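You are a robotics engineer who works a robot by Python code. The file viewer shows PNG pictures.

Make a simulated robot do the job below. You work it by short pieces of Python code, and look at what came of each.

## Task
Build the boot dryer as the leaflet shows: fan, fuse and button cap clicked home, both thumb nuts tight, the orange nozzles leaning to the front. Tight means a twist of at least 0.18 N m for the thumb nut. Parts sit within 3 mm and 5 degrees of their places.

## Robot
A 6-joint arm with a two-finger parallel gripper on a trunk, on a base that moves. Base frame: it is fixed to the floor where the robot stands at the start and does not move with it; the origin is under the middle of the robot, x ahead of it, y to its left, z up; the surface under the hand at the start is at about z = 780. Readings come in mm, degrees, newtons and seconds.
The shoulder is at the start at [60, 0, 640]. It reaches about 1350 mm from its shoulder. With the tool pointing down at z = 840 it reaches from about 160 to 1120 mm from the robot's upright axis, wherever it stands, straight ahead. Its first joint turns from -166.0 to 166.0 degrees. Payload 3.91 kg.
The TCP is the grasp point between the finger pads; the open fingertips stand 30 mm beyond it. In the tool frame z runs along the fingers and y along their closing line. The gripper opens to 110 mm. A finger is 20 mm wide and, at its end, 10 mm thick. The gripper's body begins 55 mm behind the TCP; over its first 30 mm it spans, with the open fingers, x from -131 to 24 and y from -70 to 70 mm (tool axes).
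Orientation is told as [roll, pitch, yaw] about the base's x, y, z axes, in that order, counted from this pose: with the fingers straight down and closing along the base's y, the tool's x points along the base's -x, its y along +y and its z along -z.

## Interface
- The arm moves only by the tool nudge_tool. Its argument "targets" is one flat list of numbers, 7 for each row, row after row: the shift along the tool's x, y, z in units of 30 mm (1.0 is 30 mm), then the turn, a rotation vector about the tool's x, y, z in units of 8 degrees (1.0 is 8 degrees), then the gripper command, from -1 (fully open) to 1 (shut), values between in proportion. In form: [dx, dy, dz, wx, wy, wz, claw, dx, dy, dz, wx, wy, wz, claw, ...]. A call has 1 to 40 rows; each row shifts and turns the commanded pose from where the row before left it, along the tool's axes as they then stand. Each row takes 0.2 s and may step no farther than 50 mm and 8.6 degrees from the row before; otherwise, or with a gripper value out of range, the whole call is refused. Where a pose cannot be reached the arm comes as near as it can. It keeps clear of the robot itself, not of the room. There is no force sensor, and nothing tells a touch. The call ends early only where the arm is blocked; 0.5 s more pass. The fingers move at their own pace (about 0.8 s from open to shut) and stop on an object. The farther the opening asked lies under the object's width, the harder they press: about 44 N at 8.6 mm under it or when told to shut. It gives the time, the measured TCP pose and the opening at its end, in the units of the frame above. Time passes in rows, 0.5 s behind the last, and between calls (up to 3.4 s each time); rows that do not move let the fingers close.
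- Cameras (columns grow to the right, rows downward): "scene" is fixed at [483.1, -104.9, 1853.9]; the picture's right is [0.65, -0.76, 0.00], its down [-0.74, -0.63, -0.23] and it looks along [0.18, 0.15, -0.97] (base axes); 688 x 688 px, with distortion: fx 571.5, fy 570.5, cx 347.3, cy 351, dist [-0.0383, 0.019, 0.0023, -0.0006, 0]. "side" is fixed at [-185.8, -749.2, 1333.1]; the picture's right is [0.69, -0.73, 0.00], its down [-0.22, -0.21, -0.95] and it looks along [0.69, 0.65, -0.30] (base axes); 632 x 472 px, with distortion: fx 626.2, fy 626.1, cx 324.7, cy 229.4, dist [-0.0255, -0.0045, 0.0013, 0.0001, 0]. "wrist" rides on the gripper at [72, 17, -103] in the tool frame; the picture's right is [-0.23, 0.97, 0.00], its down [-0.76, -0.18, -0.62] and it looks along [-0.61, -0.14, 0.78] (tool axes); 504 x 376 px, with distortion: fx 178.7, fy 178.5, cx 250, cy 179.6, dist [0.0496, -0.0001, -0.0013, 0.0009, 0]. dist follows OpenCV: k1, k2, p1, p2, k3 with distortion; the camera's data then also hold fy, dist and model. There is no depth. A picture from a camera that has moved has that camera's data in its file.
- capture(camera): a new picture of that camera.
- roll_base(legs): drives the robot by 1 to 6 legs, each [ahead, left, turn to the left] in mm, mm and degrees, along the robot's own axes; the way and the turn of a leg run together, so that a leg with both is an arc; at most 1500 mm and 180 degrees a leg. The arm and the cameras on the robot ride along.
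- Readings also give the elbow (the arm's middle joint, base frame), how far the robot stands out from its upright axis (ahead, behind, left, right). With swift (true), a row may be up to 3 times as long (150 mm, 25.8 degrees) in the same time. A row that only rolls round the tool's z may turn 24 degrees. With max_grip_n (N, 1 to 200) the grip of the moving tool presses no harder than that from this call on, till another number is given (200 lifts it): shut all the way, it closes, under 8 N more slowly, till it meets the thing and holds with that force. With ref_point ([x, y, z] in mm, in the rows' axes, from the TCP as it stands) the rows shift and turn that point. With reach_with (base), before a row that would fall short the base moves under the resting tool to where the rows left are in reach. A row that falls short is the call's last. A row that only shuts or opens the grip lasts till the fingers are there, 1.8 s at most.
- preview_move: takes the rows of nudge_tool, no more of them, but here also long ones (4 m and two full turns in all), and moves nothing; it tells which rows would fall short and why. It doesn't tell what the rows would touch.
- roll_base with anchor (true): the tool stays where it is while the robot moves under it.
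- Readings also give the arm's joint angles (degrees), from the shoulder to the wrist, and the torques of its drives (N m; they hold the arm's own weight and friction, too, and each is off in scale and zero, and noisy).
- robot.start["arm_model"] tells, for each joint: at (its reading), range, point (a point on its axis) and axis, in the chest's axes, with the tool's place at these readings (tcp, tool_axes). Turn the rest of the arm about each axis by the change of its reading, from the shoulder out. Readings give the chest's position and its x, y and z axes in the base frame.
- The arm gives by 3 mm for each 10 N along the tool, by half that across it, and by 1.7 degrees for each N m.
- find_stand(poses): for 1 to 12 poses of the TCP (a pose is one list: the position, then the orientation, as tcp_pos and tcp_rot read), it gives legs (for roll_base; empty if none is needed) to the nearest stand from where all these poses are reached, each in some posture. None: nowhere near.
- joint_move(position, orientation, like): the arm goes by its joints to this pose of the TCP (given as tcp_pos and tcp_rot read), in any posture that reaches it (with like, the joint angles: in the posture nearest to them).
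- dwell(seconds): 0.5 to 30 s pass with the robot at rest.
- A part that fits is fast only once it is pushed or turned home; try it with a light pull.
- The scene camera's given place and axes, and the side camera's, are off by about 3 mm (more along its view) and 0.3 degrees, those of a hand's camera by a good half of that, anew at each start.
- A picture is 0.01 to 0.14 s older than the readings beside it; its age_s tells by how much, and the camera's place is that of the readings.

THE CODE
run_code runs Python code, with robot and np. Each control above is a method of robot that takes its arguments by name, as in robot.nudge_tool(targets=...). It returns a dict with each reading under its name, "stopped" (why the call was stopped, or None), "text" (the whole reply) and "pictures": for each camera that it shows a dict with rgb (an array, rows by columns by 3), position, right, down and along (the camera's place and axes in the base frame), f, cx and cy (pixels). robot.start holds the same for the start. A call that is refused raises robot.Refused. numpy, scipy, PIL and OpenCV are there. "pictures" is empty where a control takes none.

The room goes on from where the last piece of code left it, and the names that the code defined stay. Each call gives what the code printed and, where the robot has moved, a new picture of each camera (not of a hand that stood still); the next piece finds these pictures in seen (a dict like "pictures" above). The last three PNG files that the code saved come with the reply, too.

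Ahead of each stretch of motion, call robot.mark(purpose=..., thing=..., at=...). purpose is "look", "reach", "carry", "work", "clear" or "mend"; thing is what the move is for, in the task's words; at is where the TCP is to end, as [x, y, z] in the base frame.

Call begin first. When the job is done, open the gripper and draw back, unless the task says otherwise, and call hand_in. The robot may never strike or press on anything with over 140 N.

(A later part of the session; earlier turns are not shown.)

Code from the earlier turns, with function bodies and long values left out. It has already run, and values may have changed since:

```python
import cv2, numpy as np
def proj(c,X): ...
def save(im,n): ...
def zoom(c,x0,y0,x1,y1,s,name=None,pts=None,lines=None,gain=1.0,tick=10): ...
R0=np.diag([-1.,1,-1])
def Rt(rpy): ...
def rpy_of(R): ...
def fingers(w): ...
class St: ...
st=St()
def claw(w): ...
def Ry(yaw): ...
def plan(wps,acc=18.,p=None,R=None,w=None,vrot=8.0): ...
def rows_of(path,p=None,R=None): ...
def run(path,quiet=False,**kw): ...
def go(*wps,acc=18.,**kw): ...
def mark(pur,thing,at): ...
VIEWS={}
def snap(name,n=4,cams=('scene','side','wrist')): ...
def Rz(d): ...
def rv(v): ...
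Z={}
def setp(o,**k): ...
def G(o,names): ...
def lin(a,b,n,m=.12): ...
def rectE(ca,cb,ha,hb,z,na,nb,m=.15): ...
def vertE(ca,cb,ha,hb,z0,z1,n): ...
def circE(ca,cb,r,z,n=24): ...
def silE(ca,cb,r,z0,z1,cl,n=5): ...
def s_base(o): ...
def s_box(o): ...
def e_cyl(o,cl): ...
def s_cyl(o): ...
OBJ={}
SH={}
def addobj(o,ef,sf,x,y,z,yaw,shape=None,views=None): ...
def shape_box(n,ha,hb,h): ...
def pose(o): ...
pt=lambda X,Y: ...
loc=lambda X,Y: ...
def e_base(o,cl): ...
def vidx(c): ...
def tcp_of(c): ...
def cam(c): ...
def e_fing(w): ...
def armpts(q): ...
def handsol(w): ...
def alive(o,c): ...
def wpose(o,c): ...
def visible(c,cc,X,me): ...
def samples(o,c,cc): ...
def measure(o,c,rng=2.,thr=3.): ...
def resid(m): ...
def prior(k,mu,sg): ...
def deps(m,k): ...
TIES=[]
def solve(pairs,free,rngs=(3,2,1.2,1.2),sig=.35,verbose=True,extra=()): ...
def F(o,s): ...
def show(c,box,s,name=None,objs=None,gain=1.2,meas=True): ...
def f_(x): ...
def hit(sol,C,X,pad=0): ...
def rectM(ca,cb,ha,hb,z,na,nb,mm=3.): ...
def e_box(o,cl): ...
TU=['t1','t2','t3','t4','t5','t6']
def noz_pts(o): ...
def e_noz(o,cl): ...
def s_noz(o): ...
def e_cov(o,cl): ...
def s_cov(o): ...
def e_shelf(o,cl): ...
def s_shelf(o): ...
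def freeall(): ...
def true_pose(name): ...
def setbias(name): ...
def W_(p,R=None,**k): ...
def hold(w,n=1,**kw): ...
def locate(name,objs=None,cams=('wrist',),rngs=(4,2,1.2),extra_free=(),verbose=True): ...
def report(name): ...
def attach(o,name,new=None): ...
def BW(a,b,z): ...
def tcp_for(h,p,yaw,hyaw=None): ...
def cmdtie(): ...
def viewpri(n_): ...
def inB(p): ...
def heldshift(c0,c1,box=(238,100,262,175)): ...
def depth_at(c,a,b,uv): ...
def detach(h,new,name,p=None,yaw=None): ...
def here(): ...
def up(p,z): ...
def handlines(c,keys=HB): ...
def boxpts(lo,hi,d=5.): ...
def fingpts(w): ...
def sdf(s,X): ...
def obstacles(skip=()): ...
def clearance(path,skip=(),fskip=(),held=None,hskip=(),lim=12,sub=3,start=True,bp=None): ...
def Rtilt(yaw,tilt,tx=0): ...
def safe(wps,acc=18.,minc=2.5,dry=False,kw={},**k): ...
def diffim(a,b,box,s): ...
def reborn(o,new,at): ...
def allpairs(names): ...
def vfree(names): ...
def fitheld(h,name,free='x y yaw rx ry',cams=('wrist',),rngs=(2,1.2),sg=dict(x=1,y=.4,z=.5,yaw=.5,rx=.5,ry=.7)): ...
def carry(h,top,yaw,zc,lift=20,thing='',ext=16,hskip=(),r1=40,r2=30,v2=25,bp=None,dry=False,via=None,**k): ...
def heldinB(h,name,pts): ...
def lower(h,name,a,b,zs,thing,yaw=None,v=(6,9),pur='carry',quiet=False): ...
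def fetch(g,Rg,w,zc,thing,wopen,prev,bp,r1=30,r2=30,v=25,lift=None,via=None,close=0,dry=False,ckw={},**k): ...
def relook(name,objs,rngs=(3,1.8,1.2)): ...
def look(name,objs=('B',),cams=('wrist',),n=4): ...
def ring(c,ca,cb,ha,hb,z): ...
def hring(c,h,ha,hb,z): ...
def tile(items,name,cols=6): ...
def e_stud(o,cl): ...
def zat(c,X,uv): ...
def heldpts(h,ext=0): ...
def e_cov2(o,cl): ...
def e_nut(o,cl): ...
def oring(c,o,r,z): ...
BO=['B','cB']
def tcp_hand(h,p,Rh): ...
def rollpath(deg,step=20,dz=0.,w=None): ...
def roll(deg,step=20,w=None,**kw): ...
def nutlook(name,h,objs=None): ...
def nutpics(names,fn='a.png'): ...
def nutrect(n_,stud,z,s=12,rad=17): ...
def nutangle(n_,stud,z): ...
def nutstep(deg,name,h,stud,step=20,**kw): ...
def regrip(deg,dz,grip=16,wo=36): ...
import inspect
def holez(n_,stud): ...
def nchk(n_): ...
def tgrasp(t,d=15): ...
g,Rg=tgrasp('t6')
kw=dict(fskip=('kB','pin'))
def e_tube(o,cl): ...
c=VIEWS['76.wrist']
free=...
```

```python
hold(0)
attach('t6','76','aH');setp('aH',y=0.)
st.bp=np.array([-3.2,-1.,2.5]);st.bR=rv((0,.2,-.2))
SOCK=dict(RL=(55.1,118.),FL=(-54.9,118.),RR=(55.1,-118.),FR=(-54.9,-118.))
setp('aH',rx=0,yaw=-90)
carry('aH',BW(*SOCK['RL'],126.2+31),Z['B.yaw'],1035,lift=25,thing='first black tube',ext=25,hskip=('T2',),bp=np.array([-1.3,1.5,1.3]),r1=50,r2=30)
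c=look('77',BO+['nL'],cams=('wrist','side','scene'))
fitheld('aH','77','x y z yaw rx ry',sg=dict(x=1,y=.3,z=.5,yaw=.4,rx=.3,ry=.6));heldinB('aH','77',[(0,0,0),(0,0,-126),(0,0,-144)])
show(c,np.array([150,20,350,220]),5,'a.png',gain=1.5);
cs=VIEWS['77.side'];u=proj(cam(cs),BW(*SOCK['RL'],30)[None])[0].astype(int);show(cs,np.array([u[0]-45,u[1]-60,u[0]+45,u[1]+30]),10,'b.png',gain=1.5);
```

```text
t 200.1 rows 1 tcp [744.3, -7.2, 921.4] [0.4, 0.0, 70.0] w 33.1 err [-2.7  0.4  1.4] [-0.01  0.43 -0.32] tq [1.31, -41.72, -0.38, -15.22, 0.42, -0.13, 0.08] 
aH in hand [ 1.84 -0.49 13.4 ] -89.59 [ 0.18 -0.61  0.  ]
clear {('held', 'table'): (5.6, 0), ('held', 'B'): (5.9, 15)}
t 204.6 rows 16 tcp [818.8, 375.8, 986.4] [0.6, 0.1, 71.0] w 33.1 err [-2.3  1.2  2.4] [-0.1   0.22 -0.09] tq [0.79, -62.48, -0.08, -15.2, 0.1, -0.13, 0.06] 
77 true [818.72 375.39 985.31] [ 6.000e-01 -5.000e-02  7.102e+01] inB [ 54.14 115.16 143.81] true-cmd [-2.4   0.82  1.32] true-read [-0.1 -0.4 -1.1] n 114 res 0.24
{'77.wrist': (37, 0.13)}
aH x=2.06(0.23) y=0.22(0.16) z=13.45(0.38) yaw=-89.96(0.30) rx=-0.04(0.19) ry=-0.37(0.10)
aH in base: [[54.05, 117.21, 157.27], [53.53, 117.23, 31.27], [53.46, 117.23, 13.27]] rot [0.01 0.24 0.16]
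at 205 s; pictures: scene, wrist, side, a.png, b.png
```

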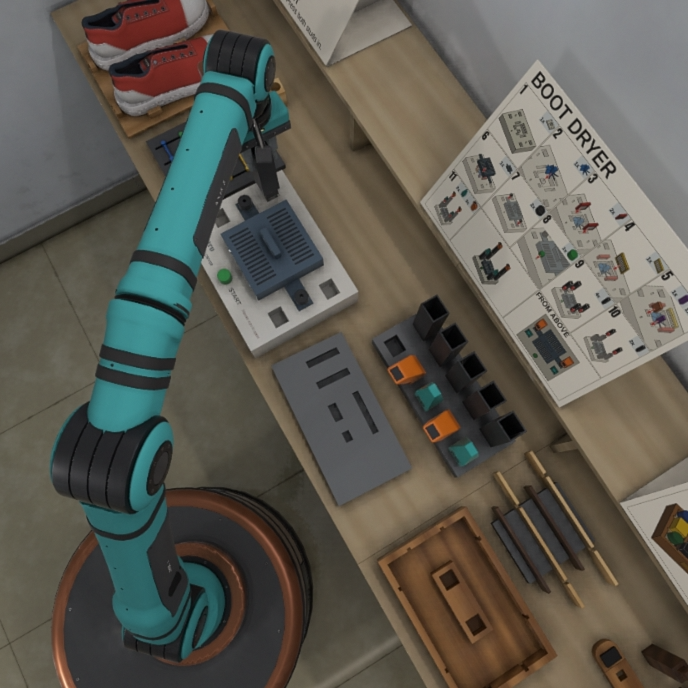

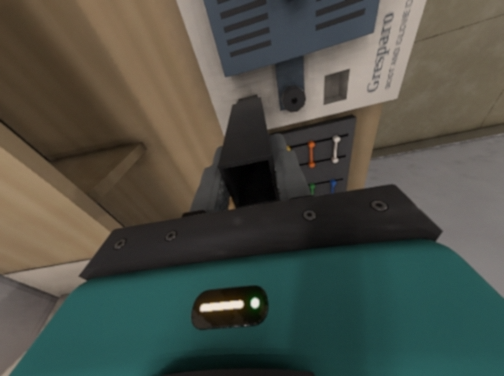

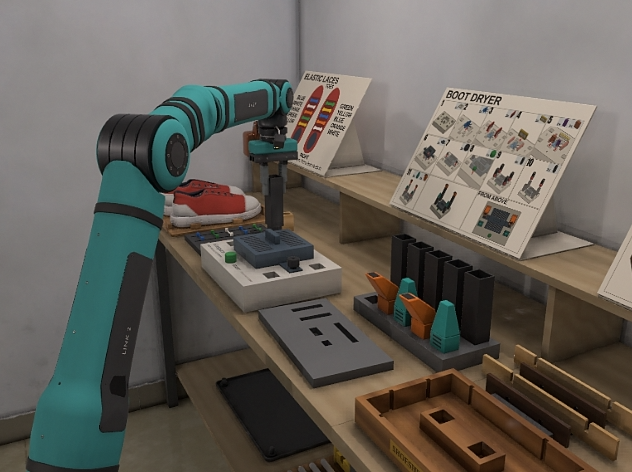

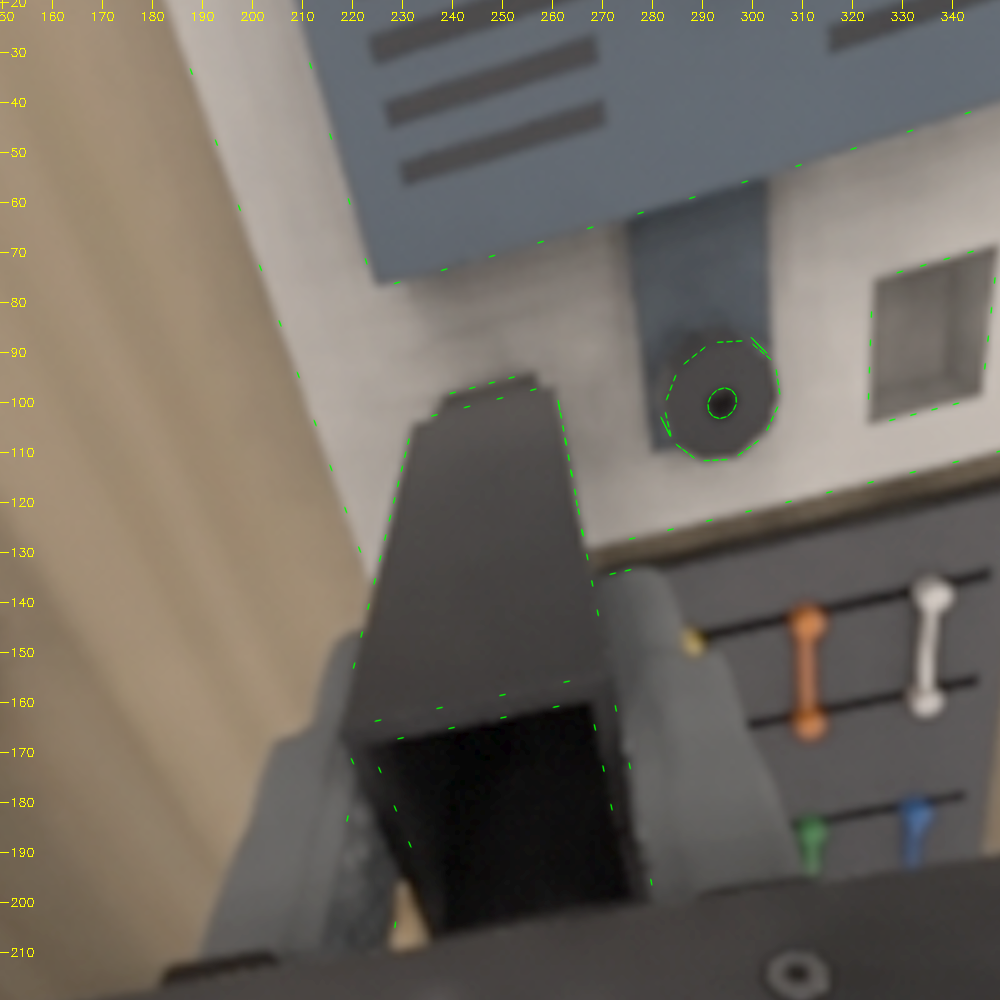

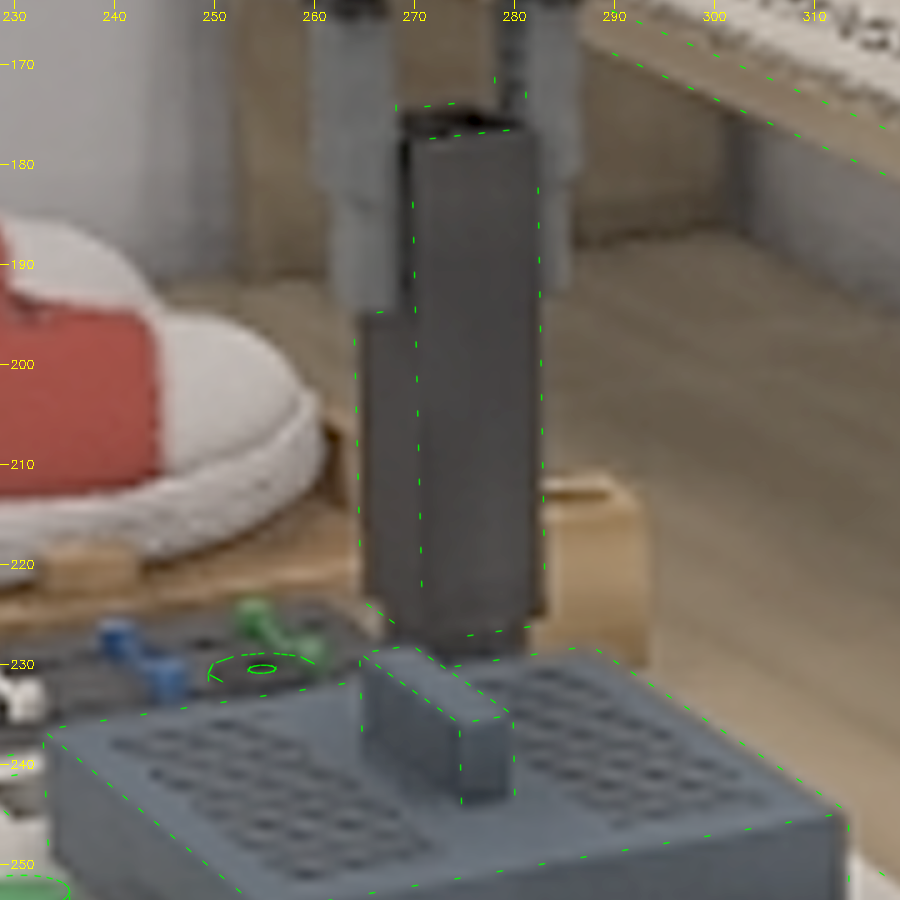

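```python
H=126.2
lower('aH','77',*SOCK['RL'],[H+26,H+7],'first black tube',v=(6,9))
c=look('78',BO+['nL'])
fitheld('aH','78','x y z yaw rx ry',sg=dict(x=.3,y=.2,z=.5,yaw=.3,rx=.2,ry=.4));heldinB('aH','78',[(0,0,0),(0,0,-126),(0,0,-144)])
show(c,np.array([150,20,350,220]),5,'a.png',gain=1.5);
```

```text
bias [-2.4   0.82  1.32] [ 0.04  0.18 -0.08]
t 205.7 rows 4 tcp [821.1, 375.6, 960.8] [0.3, -0.2, 70.9] w 33.1 err [-1.3  0.6  0.9] [ 0.17  0.06 -0.03] tq [2.88, -61.42, 0.09, -15.27, -0.15, 0.02, -0.01] 
78 true [820.   375.14 961.47] [ 0.31 -0.27 70.94] inB [ 55.43 115.34 119.98] true-cmd [-2.42  0.18  1.55] true-read [-1.1 -0.5  0.7] n 106 res 0.20
{'78.wrist': (38, 0.14)}
aH x=2.05(0.17) y=0.27(0.13) z=13.52(0.30) yaw=-89.93(0.24) rx=0.05(0.10) ry=-0.39(0.09)
aH in base: [[55.23, 117.32, 133.51], [55.41, 118.02, 7.52], [55.43, 118.12, -10.48]] rot [ 0.32 -0.08  0.11]
at 206 s; pictures: scene, wrist, side, a.png
```

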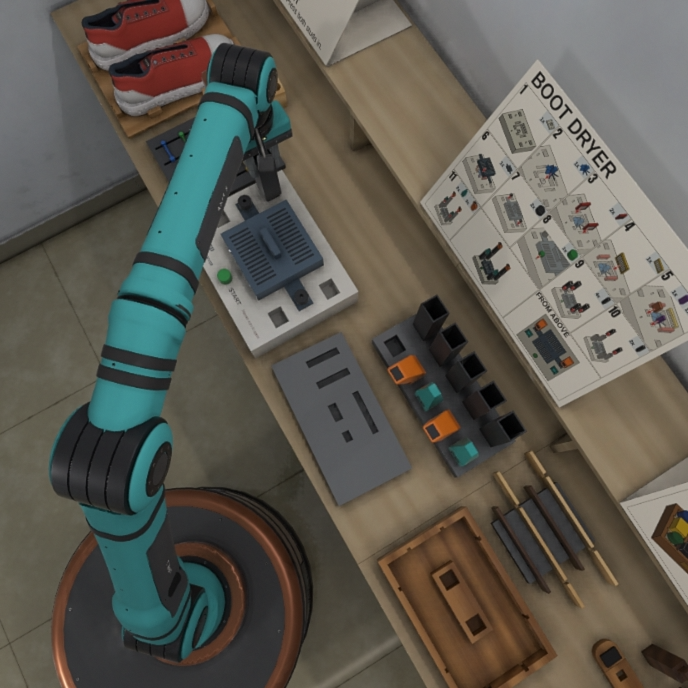

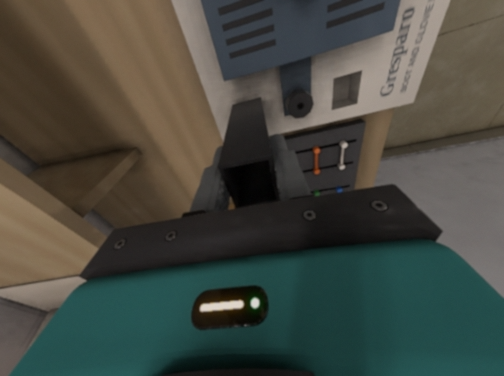

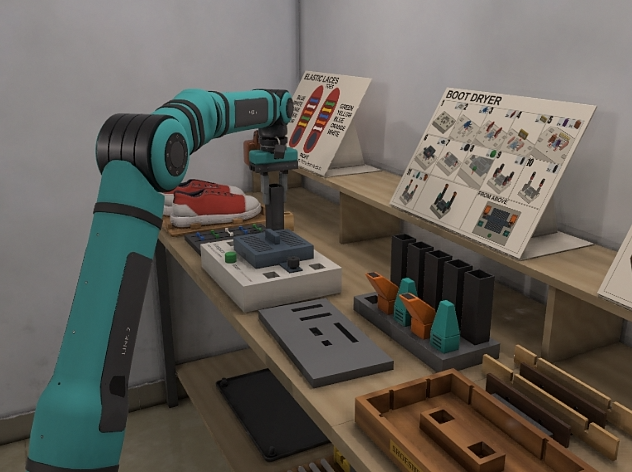

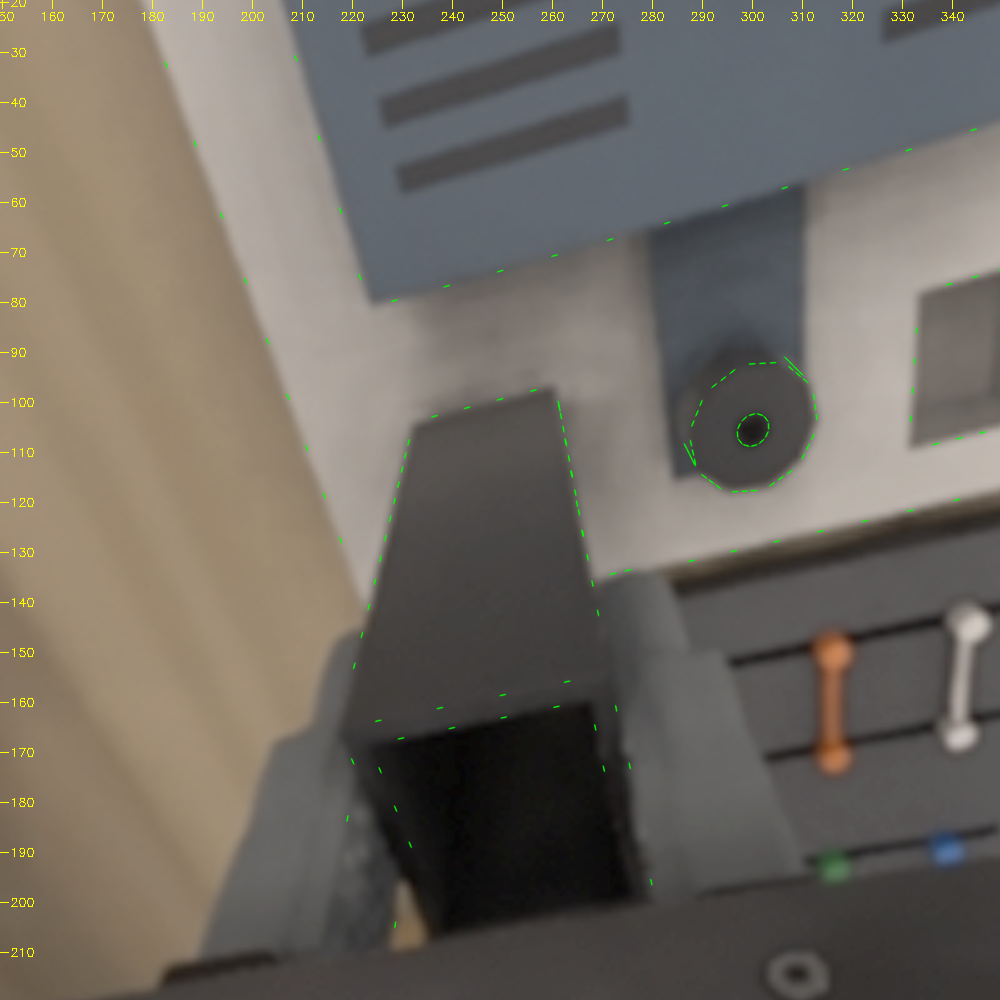

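```python
mark('carry','first black tube',here()-[0,0,7.5])
go(dict(p=st.p+[0,0,-10.3],v=6))
c=look('79',BO+['nL'])
fitheld('aH','79','x y z yaw rx ry',sg=dict(x=.3,y=.2,z=.5,yaw=.3,rx=.2,ry=.4));heldinB('aH','79',[(0,0,0),(0,0,-126)])
```

```text
t 206.5 rows 3 tcp [820.5, 374.9, 952.8] [0.2, -0.3, 70.9] w 33.1 err [-1.9 -0.1  3.2] [ 0.24 -0.07 -0.03] tq [2.52, -56.96, -0.18, -13.58, -0.14, 0.4, -0.02] 
79 true [820.   374.9  953.09] [ 0.33 -0.37 70.92] inB [ 55.51 115.12 111.6 ] true-cmd [-2.42 -0.05  3.46] true-read [-0.5  0.   0.3] n 101 res 0.22
{'79.wrist': (32, 0.11)}
aH x=2.03(0.17) y=0.31(0.13) z=13.55(0.31) yaw=-89.95(0.27) rx=0.04(0.16) ry=-0.44(0.12)
aH in base: [[55.27, 117.07, 125.16], [55.52, 117.97, -0.83]] rot [ 0.41 -0.11  0.07]
at 206 s; pictures: scene, wrist, side
```

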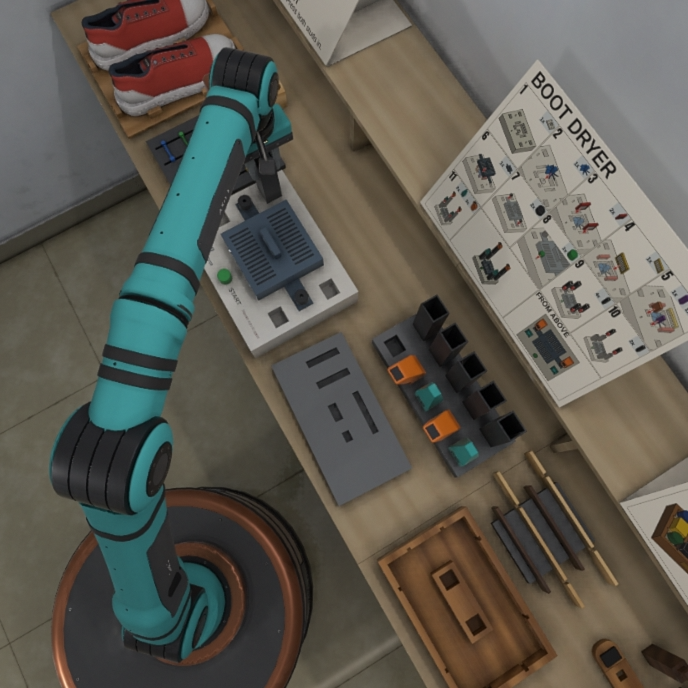

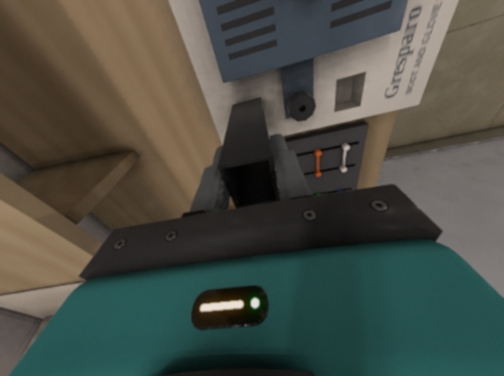

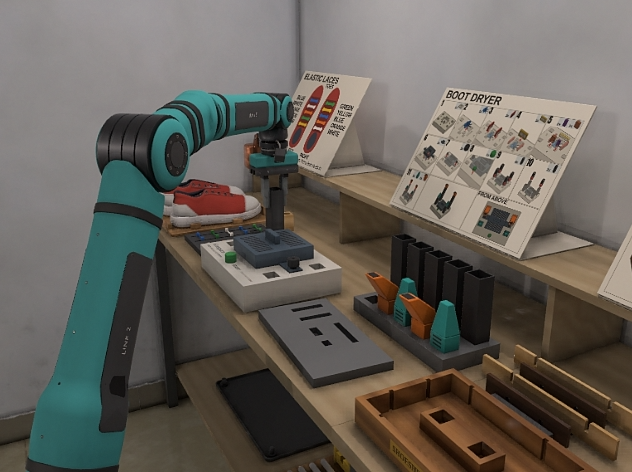

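```python
H=125.4;Z['tube.h']=H
detach('aH','RL','79',p=BW(*SOCK['RL'],H),yaw=Z['B.yaw'])
st.bp=np.array([-2.4,0,1.5]);st.bR=rv((0,.2,-.2))
g,Rg=tgrasp('t5')
fetch(g,Rg,48,1010,'second black tube',48,'first black tube',(-2.6,-1.,2.),r1=20,r2=50,close=None)
def tubelook(n_,t,others):
    c=look(n_,['T1','T2','B',t]+others);free=F('v'+n_,'x y z rx ry rz')
    for a,s in dict(x=.5,y=.5,z=.4,yaw=.3,rx=.2,ry=.2).items():prior(t+'.'+a,Z[t+'.'+a],s)
    solve([(o,c) for o in['T1','T2','B',t]+others],free+F(t,'x y z yaw rx ry'),rngs=(1.5,1.2))
    p,R=tcp_of(c);print('tube in hand',((R@R0).T@(pose(t)[0]-p)).round(2),'true-cmd',(p-c['pc']).round(2));setbias(n_);return c
c=tubelook('80','t5',['t4','t3'])
show(c,np.array([100,0,400,240]),4,'a.png',gain=1.6);
```

```text
clear {('fing', 'RL'): (4.9, 2), ('fing', 't5'): (7.3, 15)} 16
t 211.3 rows 16 tcp [808.0, -28.6, 920.7] [0.0, 0.2, 70.5] w 48.4 err [-3.7 -0.1  1.4] [-0.19  0.27 -0.19] tq [0.45, -49.09, 0.24, -15.03, 0.31, -0.34, 0.0] 
80 true [808.07 -29.07 920.51] [3.00e-02 1.70e-01 7.04e+01] inB [ 176.47 -270.5    79.02] true-cmd [-3.62 -0.57  1.19] true-read [ 0.1 -0.5 -0.2] n 140 res 0.36
{'80.wrist': (140, 0.26)}
v80 x=0.03(0.06) y=-0.46(0.07) z=-0.30(0.17) rx=0.04(0.04) ry=0.03(0.06) rz=-0.09(0.03)
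t5 x=808.59(0.13) y=-29.39(0.19) z=936.10(0.30) yaw=-19.64(0.20) rx=0.12(0.19) ry=-0.26(0.13)
tube in hand [-0.17 -0.63 15.7 ] true-cmd [-3.67 -0.56  1.07]
bias [-3.67 -0.56  1.07] [-0.15  0.3  -0.29]
at 211 s; pictures: scene, wrist, side, a.png
```

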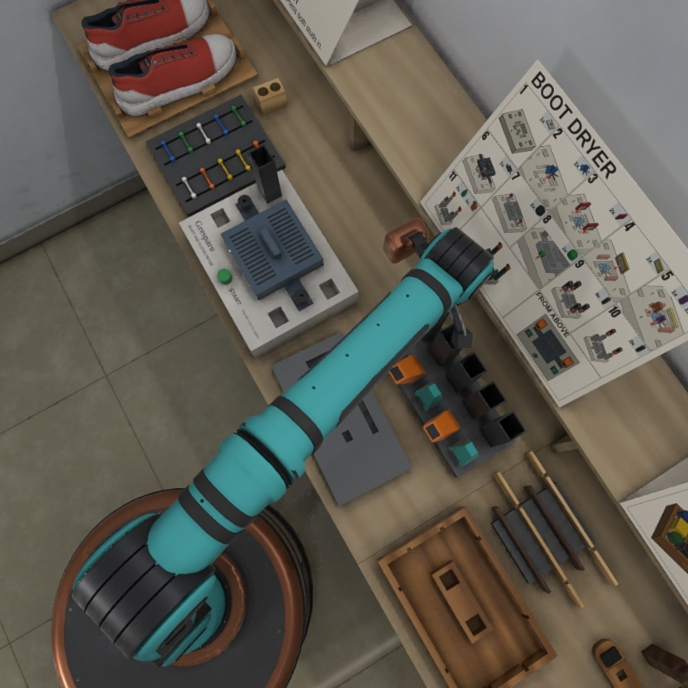

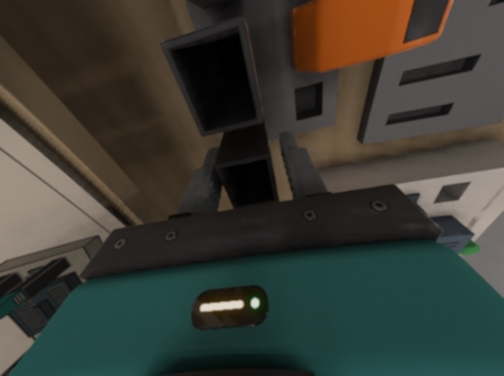

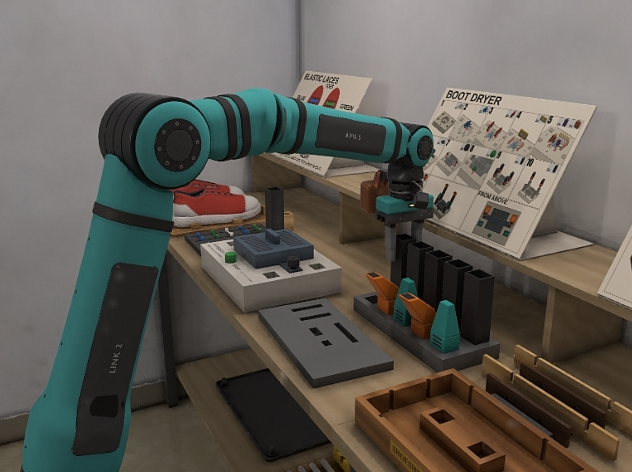

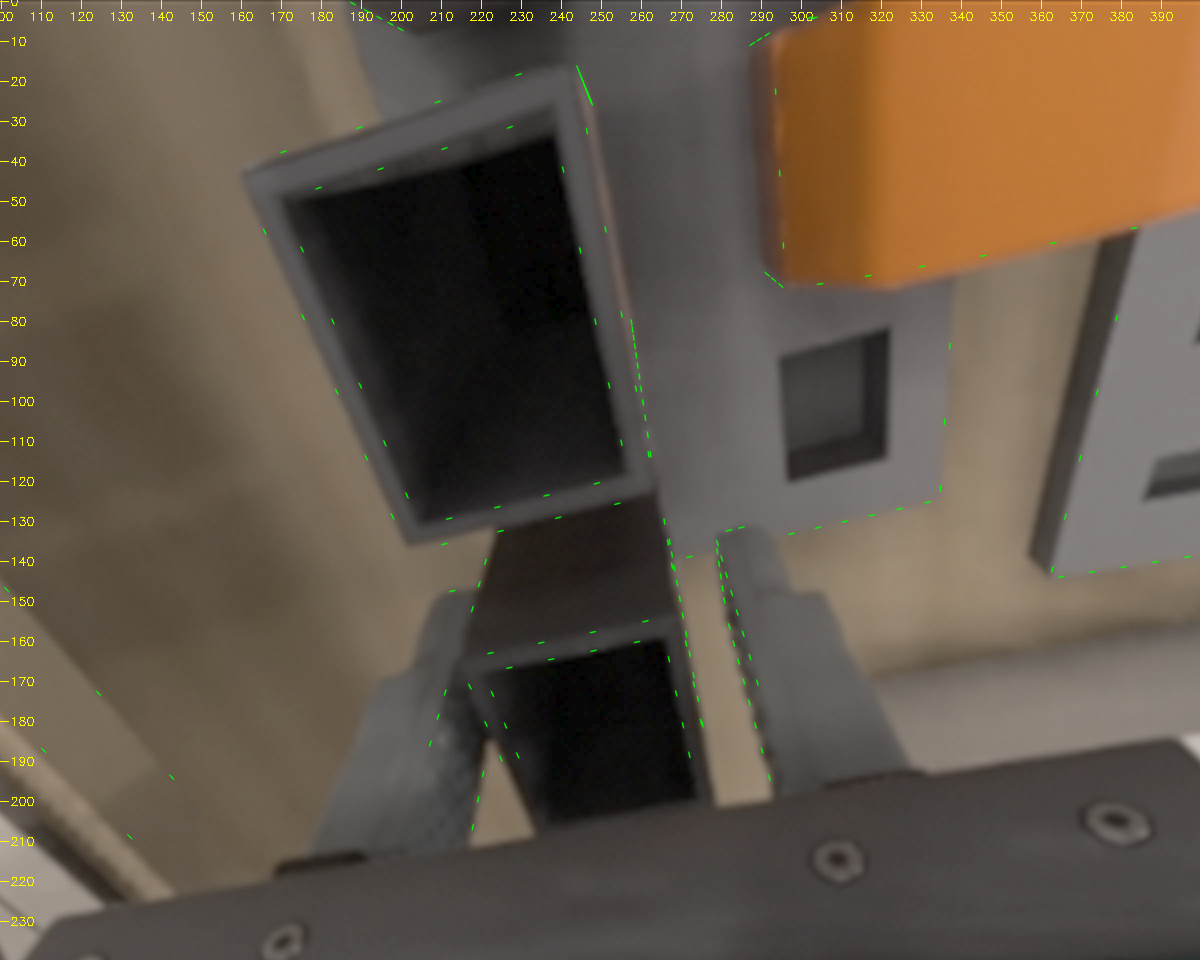

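```python
def tubecarry(t,h,view,dest,top,zc,thing,bp,new,objs,**k):
    hold(0,quiet=True);print('w',st.last['width'])
    attach(t,view,h);setp(h,y=0.25,rx=0,yaw=-89.95)
    carry(h,BW(*SOCK[dest],top),Z['B.yaw'],zc,lift=25,thing=thing,ext=24,hskip=('T2',),bp=np.array(bp),**dict(dict(r1=50,r2=30),**k))
    c=look(new,objs,cams=('wrist','side'))
    fitheld(h,new,'x y z yaw rx ry',sg=dict(x=1,y=.3,z=.5,yaw=.4,rx=.3,ry=.6));heldinB(h,new,[(0,0,0),(0,0,-H),(0,0,-H-18)]);return c
c=tubecarry('t5','a2H','80','FL',H+29,1044,'second black tube',(-2.8,1.1,1.3),'81',BO+['nL','RL'])
show(c,np.array([100,20,400,240]),4,'a.png',gain=1.5);
cs=VIEWS['81.side'];u=proj(cam(cs),BW(*SOCK['FL'],30)[None])[0].astype(int);show(cs,np.array([u[0]-45,u[1]-60,u[0]+45,u[1]+30]),10,'b.png',gain=1.5);
```

```text
w 33.2
a2H in hand [-0.17 -0.63 15.7 ] -90.04 [ 0.29 -0.3   0.  ]
clear {('held', 'B'): (4.9, 17), ('held', 'table'): (9.2, 0)}
t 217.1 rows 18 tcp [717.6, 413.6, 980.6] [-0.1, -0.2, 71.0] w 33.2 err [-2.   0.8  1.7] [-0.09 -0.15 -0.13] tq [0.75, -54.18, 0.29, -16.36, 0.3, -0.33, 0.1] 
81 true [717.73 414.52 980.05] [ 3.000e-02 -2.000e-02  7.109e+01] inB [-54.1  119.08 138.56] true-cmd [-1.91  1.75  1.17] true-read [ 0.1  0.9 -0.5] n 158 res 0.44
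{'81.wrist': (38, 0.08)}
a2H x=-0.39(0.22) y=0.30(0.14) z=15.40(0.38) yaw=-89.99(0.29) rx=0.18(0.18) ry=-0.17(0.09)
a2H in base: [[-54.39, 118.68, 153.96], [-54.07, 119.14, 28.56], [-54.02, 119.2, 10.56]] rot [ 0.21 -0.15  0.21]
at 217 s; pictures: scene, wrist, side, a.png, b.png
```

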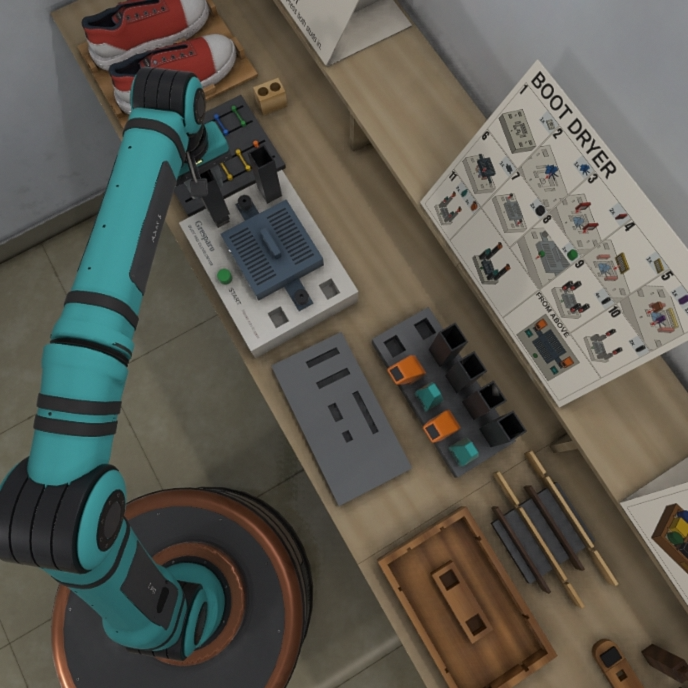

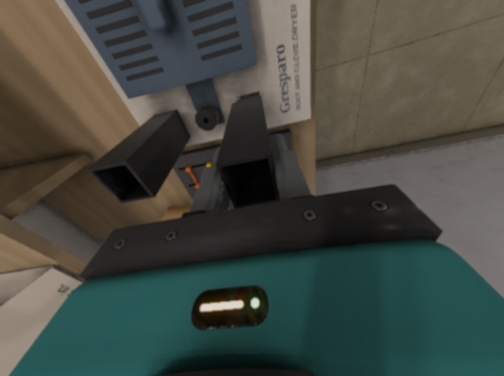

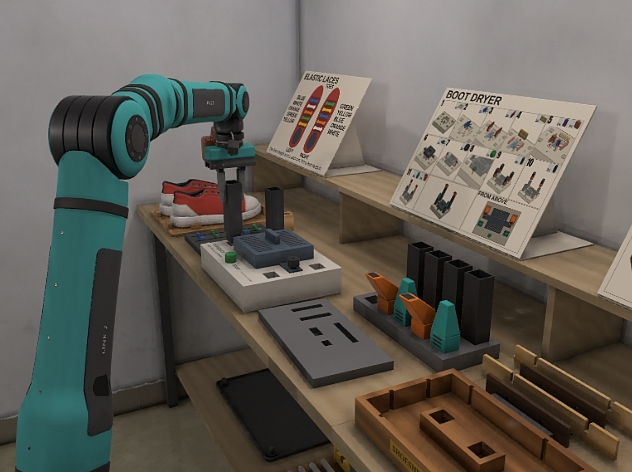

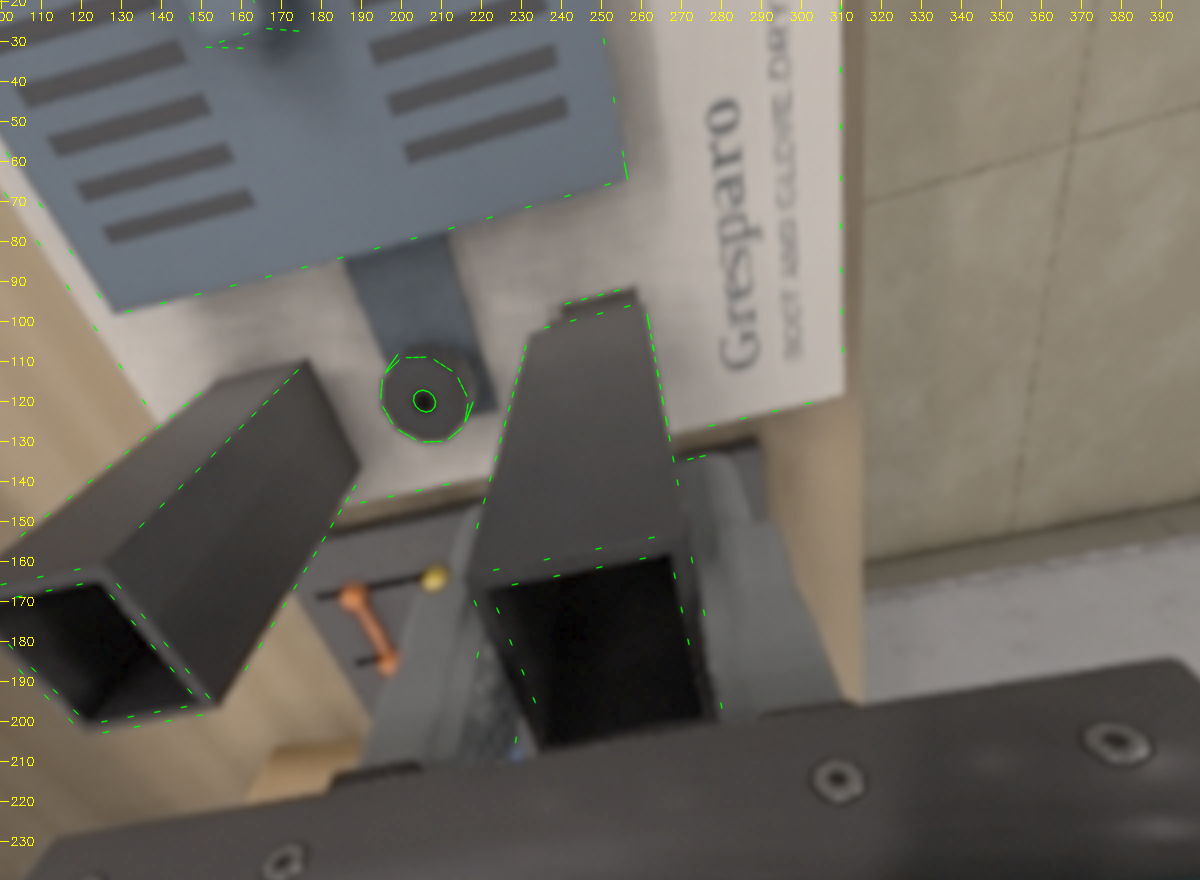

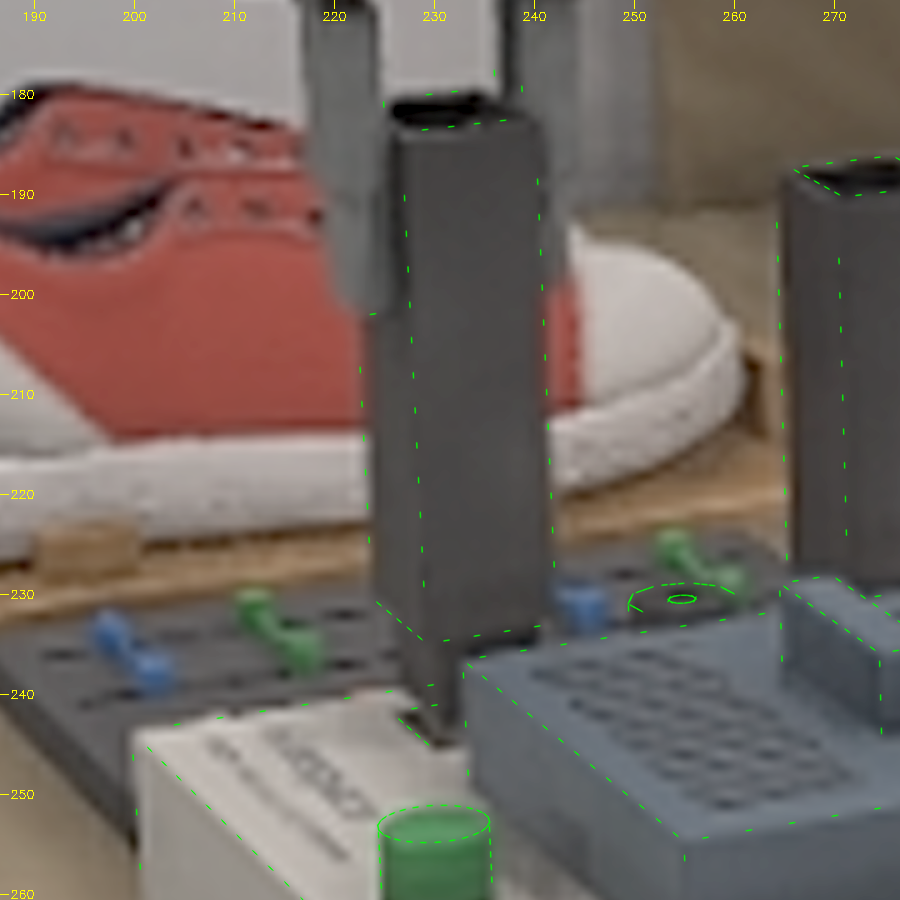

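```python
def refit(n_,tubes,fixed=None,sg=dict(x=.7,y=.7,z=.5,yaw=.6,rx=.3,ry=.3),views=None,verbose=True):
    fixed=BO if fixed is None else fixed
    c=VIEWS[n_+'.wrist'];free=F('v'+n_,'x y z rx ry rz')
    for t in tubes:
        for a,s in sg.items():prior(t+'.'+a,Z[t+'.'+a],s)
        free+=F(t,' '.join(sg))
    solve([(o,c) for o in fixed+tubes],free,rngs=(2,1.5,1.2),verbose=verbose)
    for t in tubes:
        p,R=pose(t);print(t,'top',inB(p).round(2),'foot',inB(p-R[:,2]*H).round(2),'yaw %.2f'%(Z[t+'.yaw']-Z['B.yaw']))
    p,R=tcp_of(c);print('tcp',inB(p).round(2),'true-cmd',(p-c['pc']).round(2))
relook('81',BO);refit('81',['RL']);heldinB('a2H','81',[(0,0,0),(0,0,-H),(0,0,-H-20)])
lower('a2H','81',*SOCK['FL'],[H+25,H+7],'second black tube',v=(6,9))
c=look('82',BO);heldinB('a2H','82',[(0,0,0),(0,0,-H)])
```

```text
81 true [718.11 413.84 980.39] [ 0.15 -0.19 71.06] inB [-53.52 118.56 138.9 ] true-cmd [-1.53  1.06  1.51] true-read [ 0.5  0.2 -0.2] n 59 res 0.21
{'81.wrist': (119, 0.23)}
v81 x=0.39(0.27) y=0.32(0.26) z=-0.09(0.21) rx=0.03(0.10) ry=0.21(0.09) rz=0.05(0.08)
RL x=821.55(0.35) y=377.22(0.24) z=966.49(0.32) yaw=-18.70(0.22) rx=0.22(0.15) ry=-0.44(0.22)
RL top [ 56.21 117.82 124.99] foot [ 57.16 118.3   -0.4 ] yaw 0.41
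tcp [-53.65 118.6  139.01] true-cmd [-1.64  1.15  1.62]
a2H in base: [[-53.92, 118.17, 154.41], [-53.78, 118.92, 29.01], [-53.75, 119.03, 9.01]] rot [ 0.34 -0.06  0.16]
bias [-1.64  1.15  1.62] [-0.06  0.06 -0.08]
t 218.5 rows 4 tcp [718.7, 413.1, 958.6] [0.4, 0.3, 71.0] w 33.2 err [0.1 0.2 1.7] [-0.1   0.31  0.03] tq [1.9, -54.83, 0.53, -15.72, 0.21, -0.11, -0.07] 
82 true [718.   413.67 958.36] [ 0.54  0.35 71.09] inB [-53.57 118.36 116.86] true-cmd [-0.61  0.81  1.48] true-read [-0.7  0.6 -0.2] n 53 res 0.29
a2H in base: [[-53.72, 118.07, 132.27], [-54.52, 117.71, 6.87]] rot [-0.16  0.37  0.2 ]
at 219 s; pictures: scene, wrist, side
```

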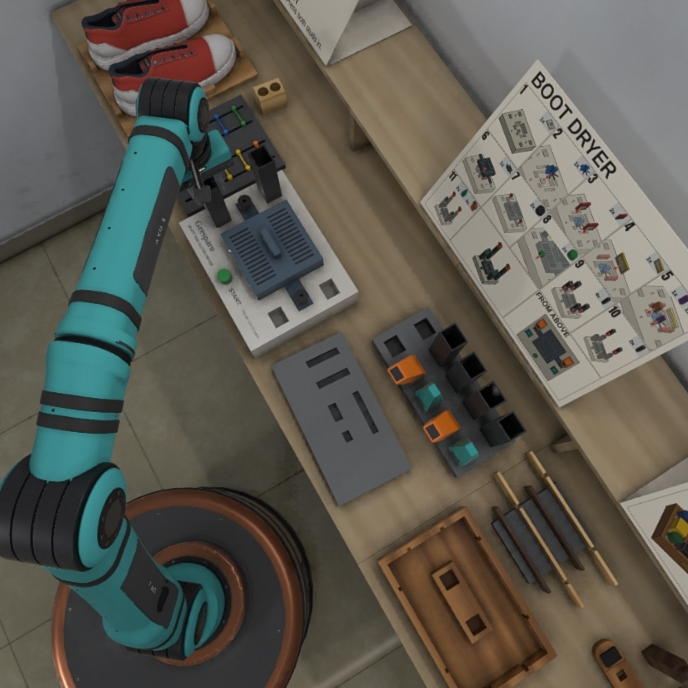

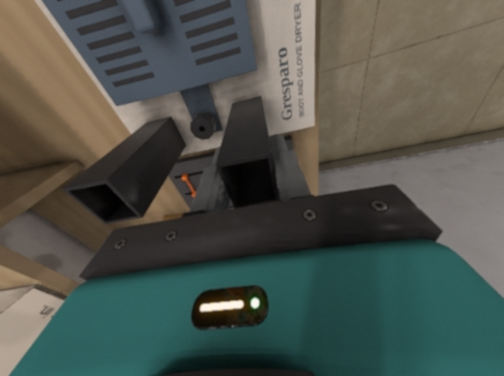

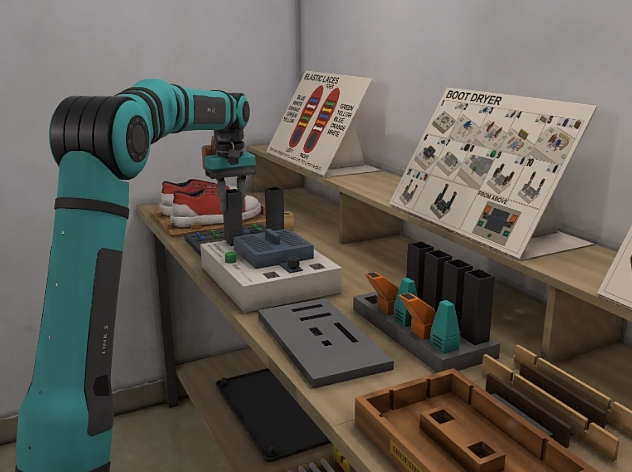

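```python
def seat(h,new,view,dest,top,gap,thing,objs=None,over=2.2):
    mark('carry',thing,here()-[0,0,gap])
    go(dict(p=st.p+[0,0,-gap-over],v=6))
    c=look(view,objs or BO);heldinB(h,view,[(0,0,0),(0,0,-H)]);return c
seat('a2H','FL','83','FL',H,6.9,'second black tube');
z=inB(wpose('a2H',VIEWS['83.wrist'])[0])[2]
if abs(z-H)<1.2:
    detach('a2H','FL','83',p=BW(*SOCK['FL'],H),yaw=Z['B.yaw'])
    st.bp=np.array([-1.2,.9,1.5]);st.bR=rv((-.1,.25,-.2))
    g,Rg=tgrasp('t4')
    fetch(g,Rg,48,1010,'third black tube',48,'second black tube',(-3.2,-.7,1.3),r1=20,r2=40,close=None)
    c=tubelook('84','t4',['t3','t2'])
    show(c,np.array([100,0,400,240]),4,'a.png',gain=1.6);
```

```text
t 219.2 rows 2 tcp [715.9, 413.0, 951.1] [0.3, 0.3, 70.9] w 33.2 err [-2.7  0.1  3.3] [-0.13  0.22 -0.07] tq [1.45, -50.19, -0.45, -14.42, 0.22, -0.18, 0.01] 
83 true [717.1  413.62 951.89] [ 0.33  0.27 70.99] inB [-54.4  118.02 110.39] true-cmd [-1.51  0.77  4.11] true-read [1.2 0.6 0.8] n 48 res 0.19
a2H in base: [[-54.61, 117.71, 125.8], [-54.94, 117.52, 0.4]] rot [-0.09  0.15  0.1 ]
clear {('fing', 'FL'): (4.2, 2), ('fing', 't4'): (7.2, 16)} 18
t 224.6 rows 18 tcp [788.9, -80.7, 921.7] [-0.3, -0.4, 70.9] w 48.2 err [-3.8  2.4  1.3] [ 0.18 -0.16  0.01] tq [1.65, -48.42, -0.27, -15.63, 0.2, -0.12, 0.05] 
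84 true [788.74 -81.86 921.68] [-0.21 -0.2  70.98] inB [ 175.48 -326.71   80.19] true-cmd [-3.95  1.2   1.32] true-read [-0.2 -1.2 -0. ] n 101 res 0.41
{'84.wrist': (115, 0.33)}
v84 x=-0.12(0.06) y=-1.59(0.06) z=-0.12(0.18) rx=-0.11(0.05) ry=0.17(0.07) rz=0.03(0.04)
t4 x=789.83(0.12) y=-84.02(0.19) z=936.17(0.31) yaw=-19.54(0.19) rx=0.15(0.19) ry=-0.25(0.14)
tube in hand [-1.23 -1.6  14.59] true-cmd [-3.9   0.77  1.22]
bias [-3.9   0.77  1.22] [0.07 0.01 0.03]
at 225 s; pictures: scene, wrist, side, a.png
```

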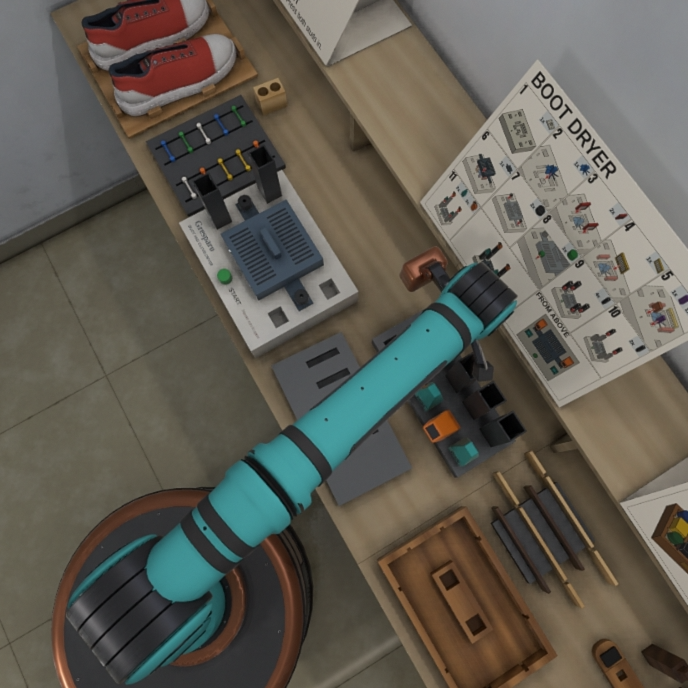

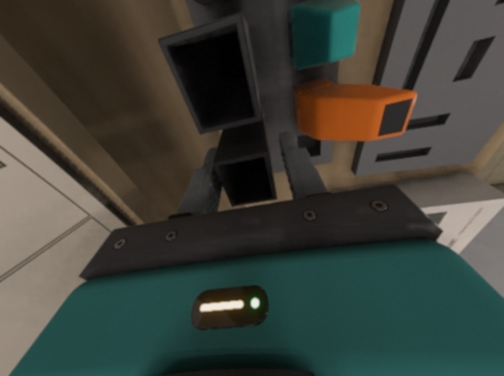

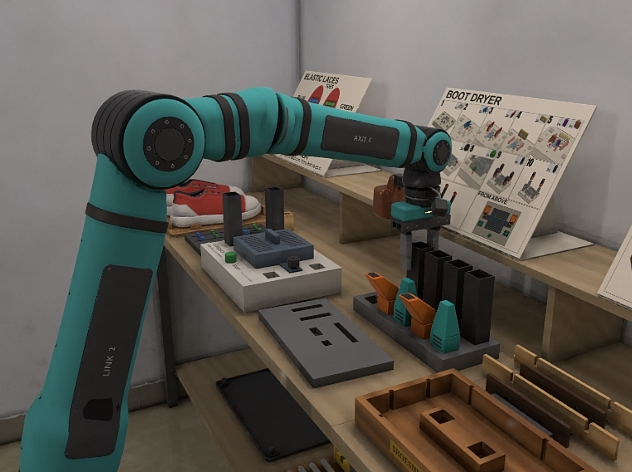

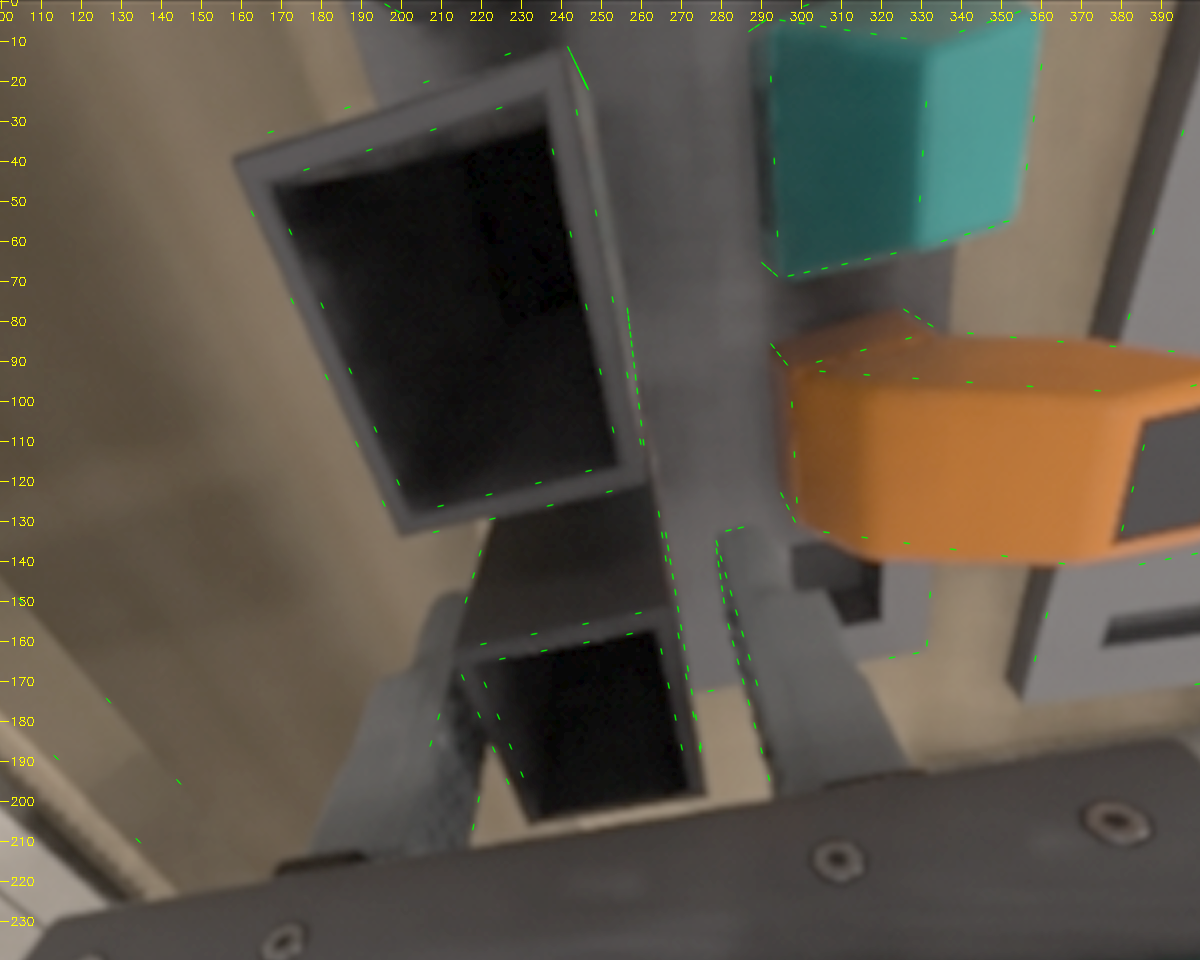

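```python
c=tubecarry('t4','a3H','84','RR',H+28,998,'third black tube',(-2.9,.7,1.4),'85',BO,r1=35,r2=25)
show(c,np.array([100,20,400,240]),4,'a.png',gain=1.5);
cs=VIEWS['85.side'];u=proj(cam(cs),BW(*SOCK['RR'],30)[None])[0].astype(int);show(cs,np.array([u[0]-45,u[1]-60,u[0]+45,u[1]+30]),10,'b.png',gain=1.5);
```

```text
w 33.4
a3H in hand [-1.23 -1.6  14.59] -90.47 [-0.09 -0.08 -0.  ]
clear {('held', 'B'): (4.0, 10), ('held', 'table'): (9.1, 0)}
t 228.7 rows 11 tcp [742.7, 156.4, 979.0] [0.1, 0.1, 71.0] w 33.4 err [-4.1  1.3  0.1] [-0.02  0.06  0.19] tq [1.17, -44.93, -0.07, -15.48, 0.19, -0.27, 0.11] 
85 true [743.64 156.97 979.87] [ 0.    0.11 70.97] inB [  54.68 -115.8   138.38] true-cmd [-3.19  1.83  0.97] true-read [0.9 0.6 0.9] n 81 res 0.10
{'85.wrist': (41, 0.2)}
a3H x=-1.36(0.22) y=0.43(0.14) z=14.41(0.38) yaw=-89.88(0.30) rx=-0.03(0.18) ry=-0.45(0.10)
a3H in base: [[54.26, -117.13, 152.79], [55.25, -117.44, 27.39], [55.39, -117.49, 9.39]] rot [-0.14 -0.45  0.2 ]
at 229 s; pictures: scene, wrist, side, a.png, b.png
```

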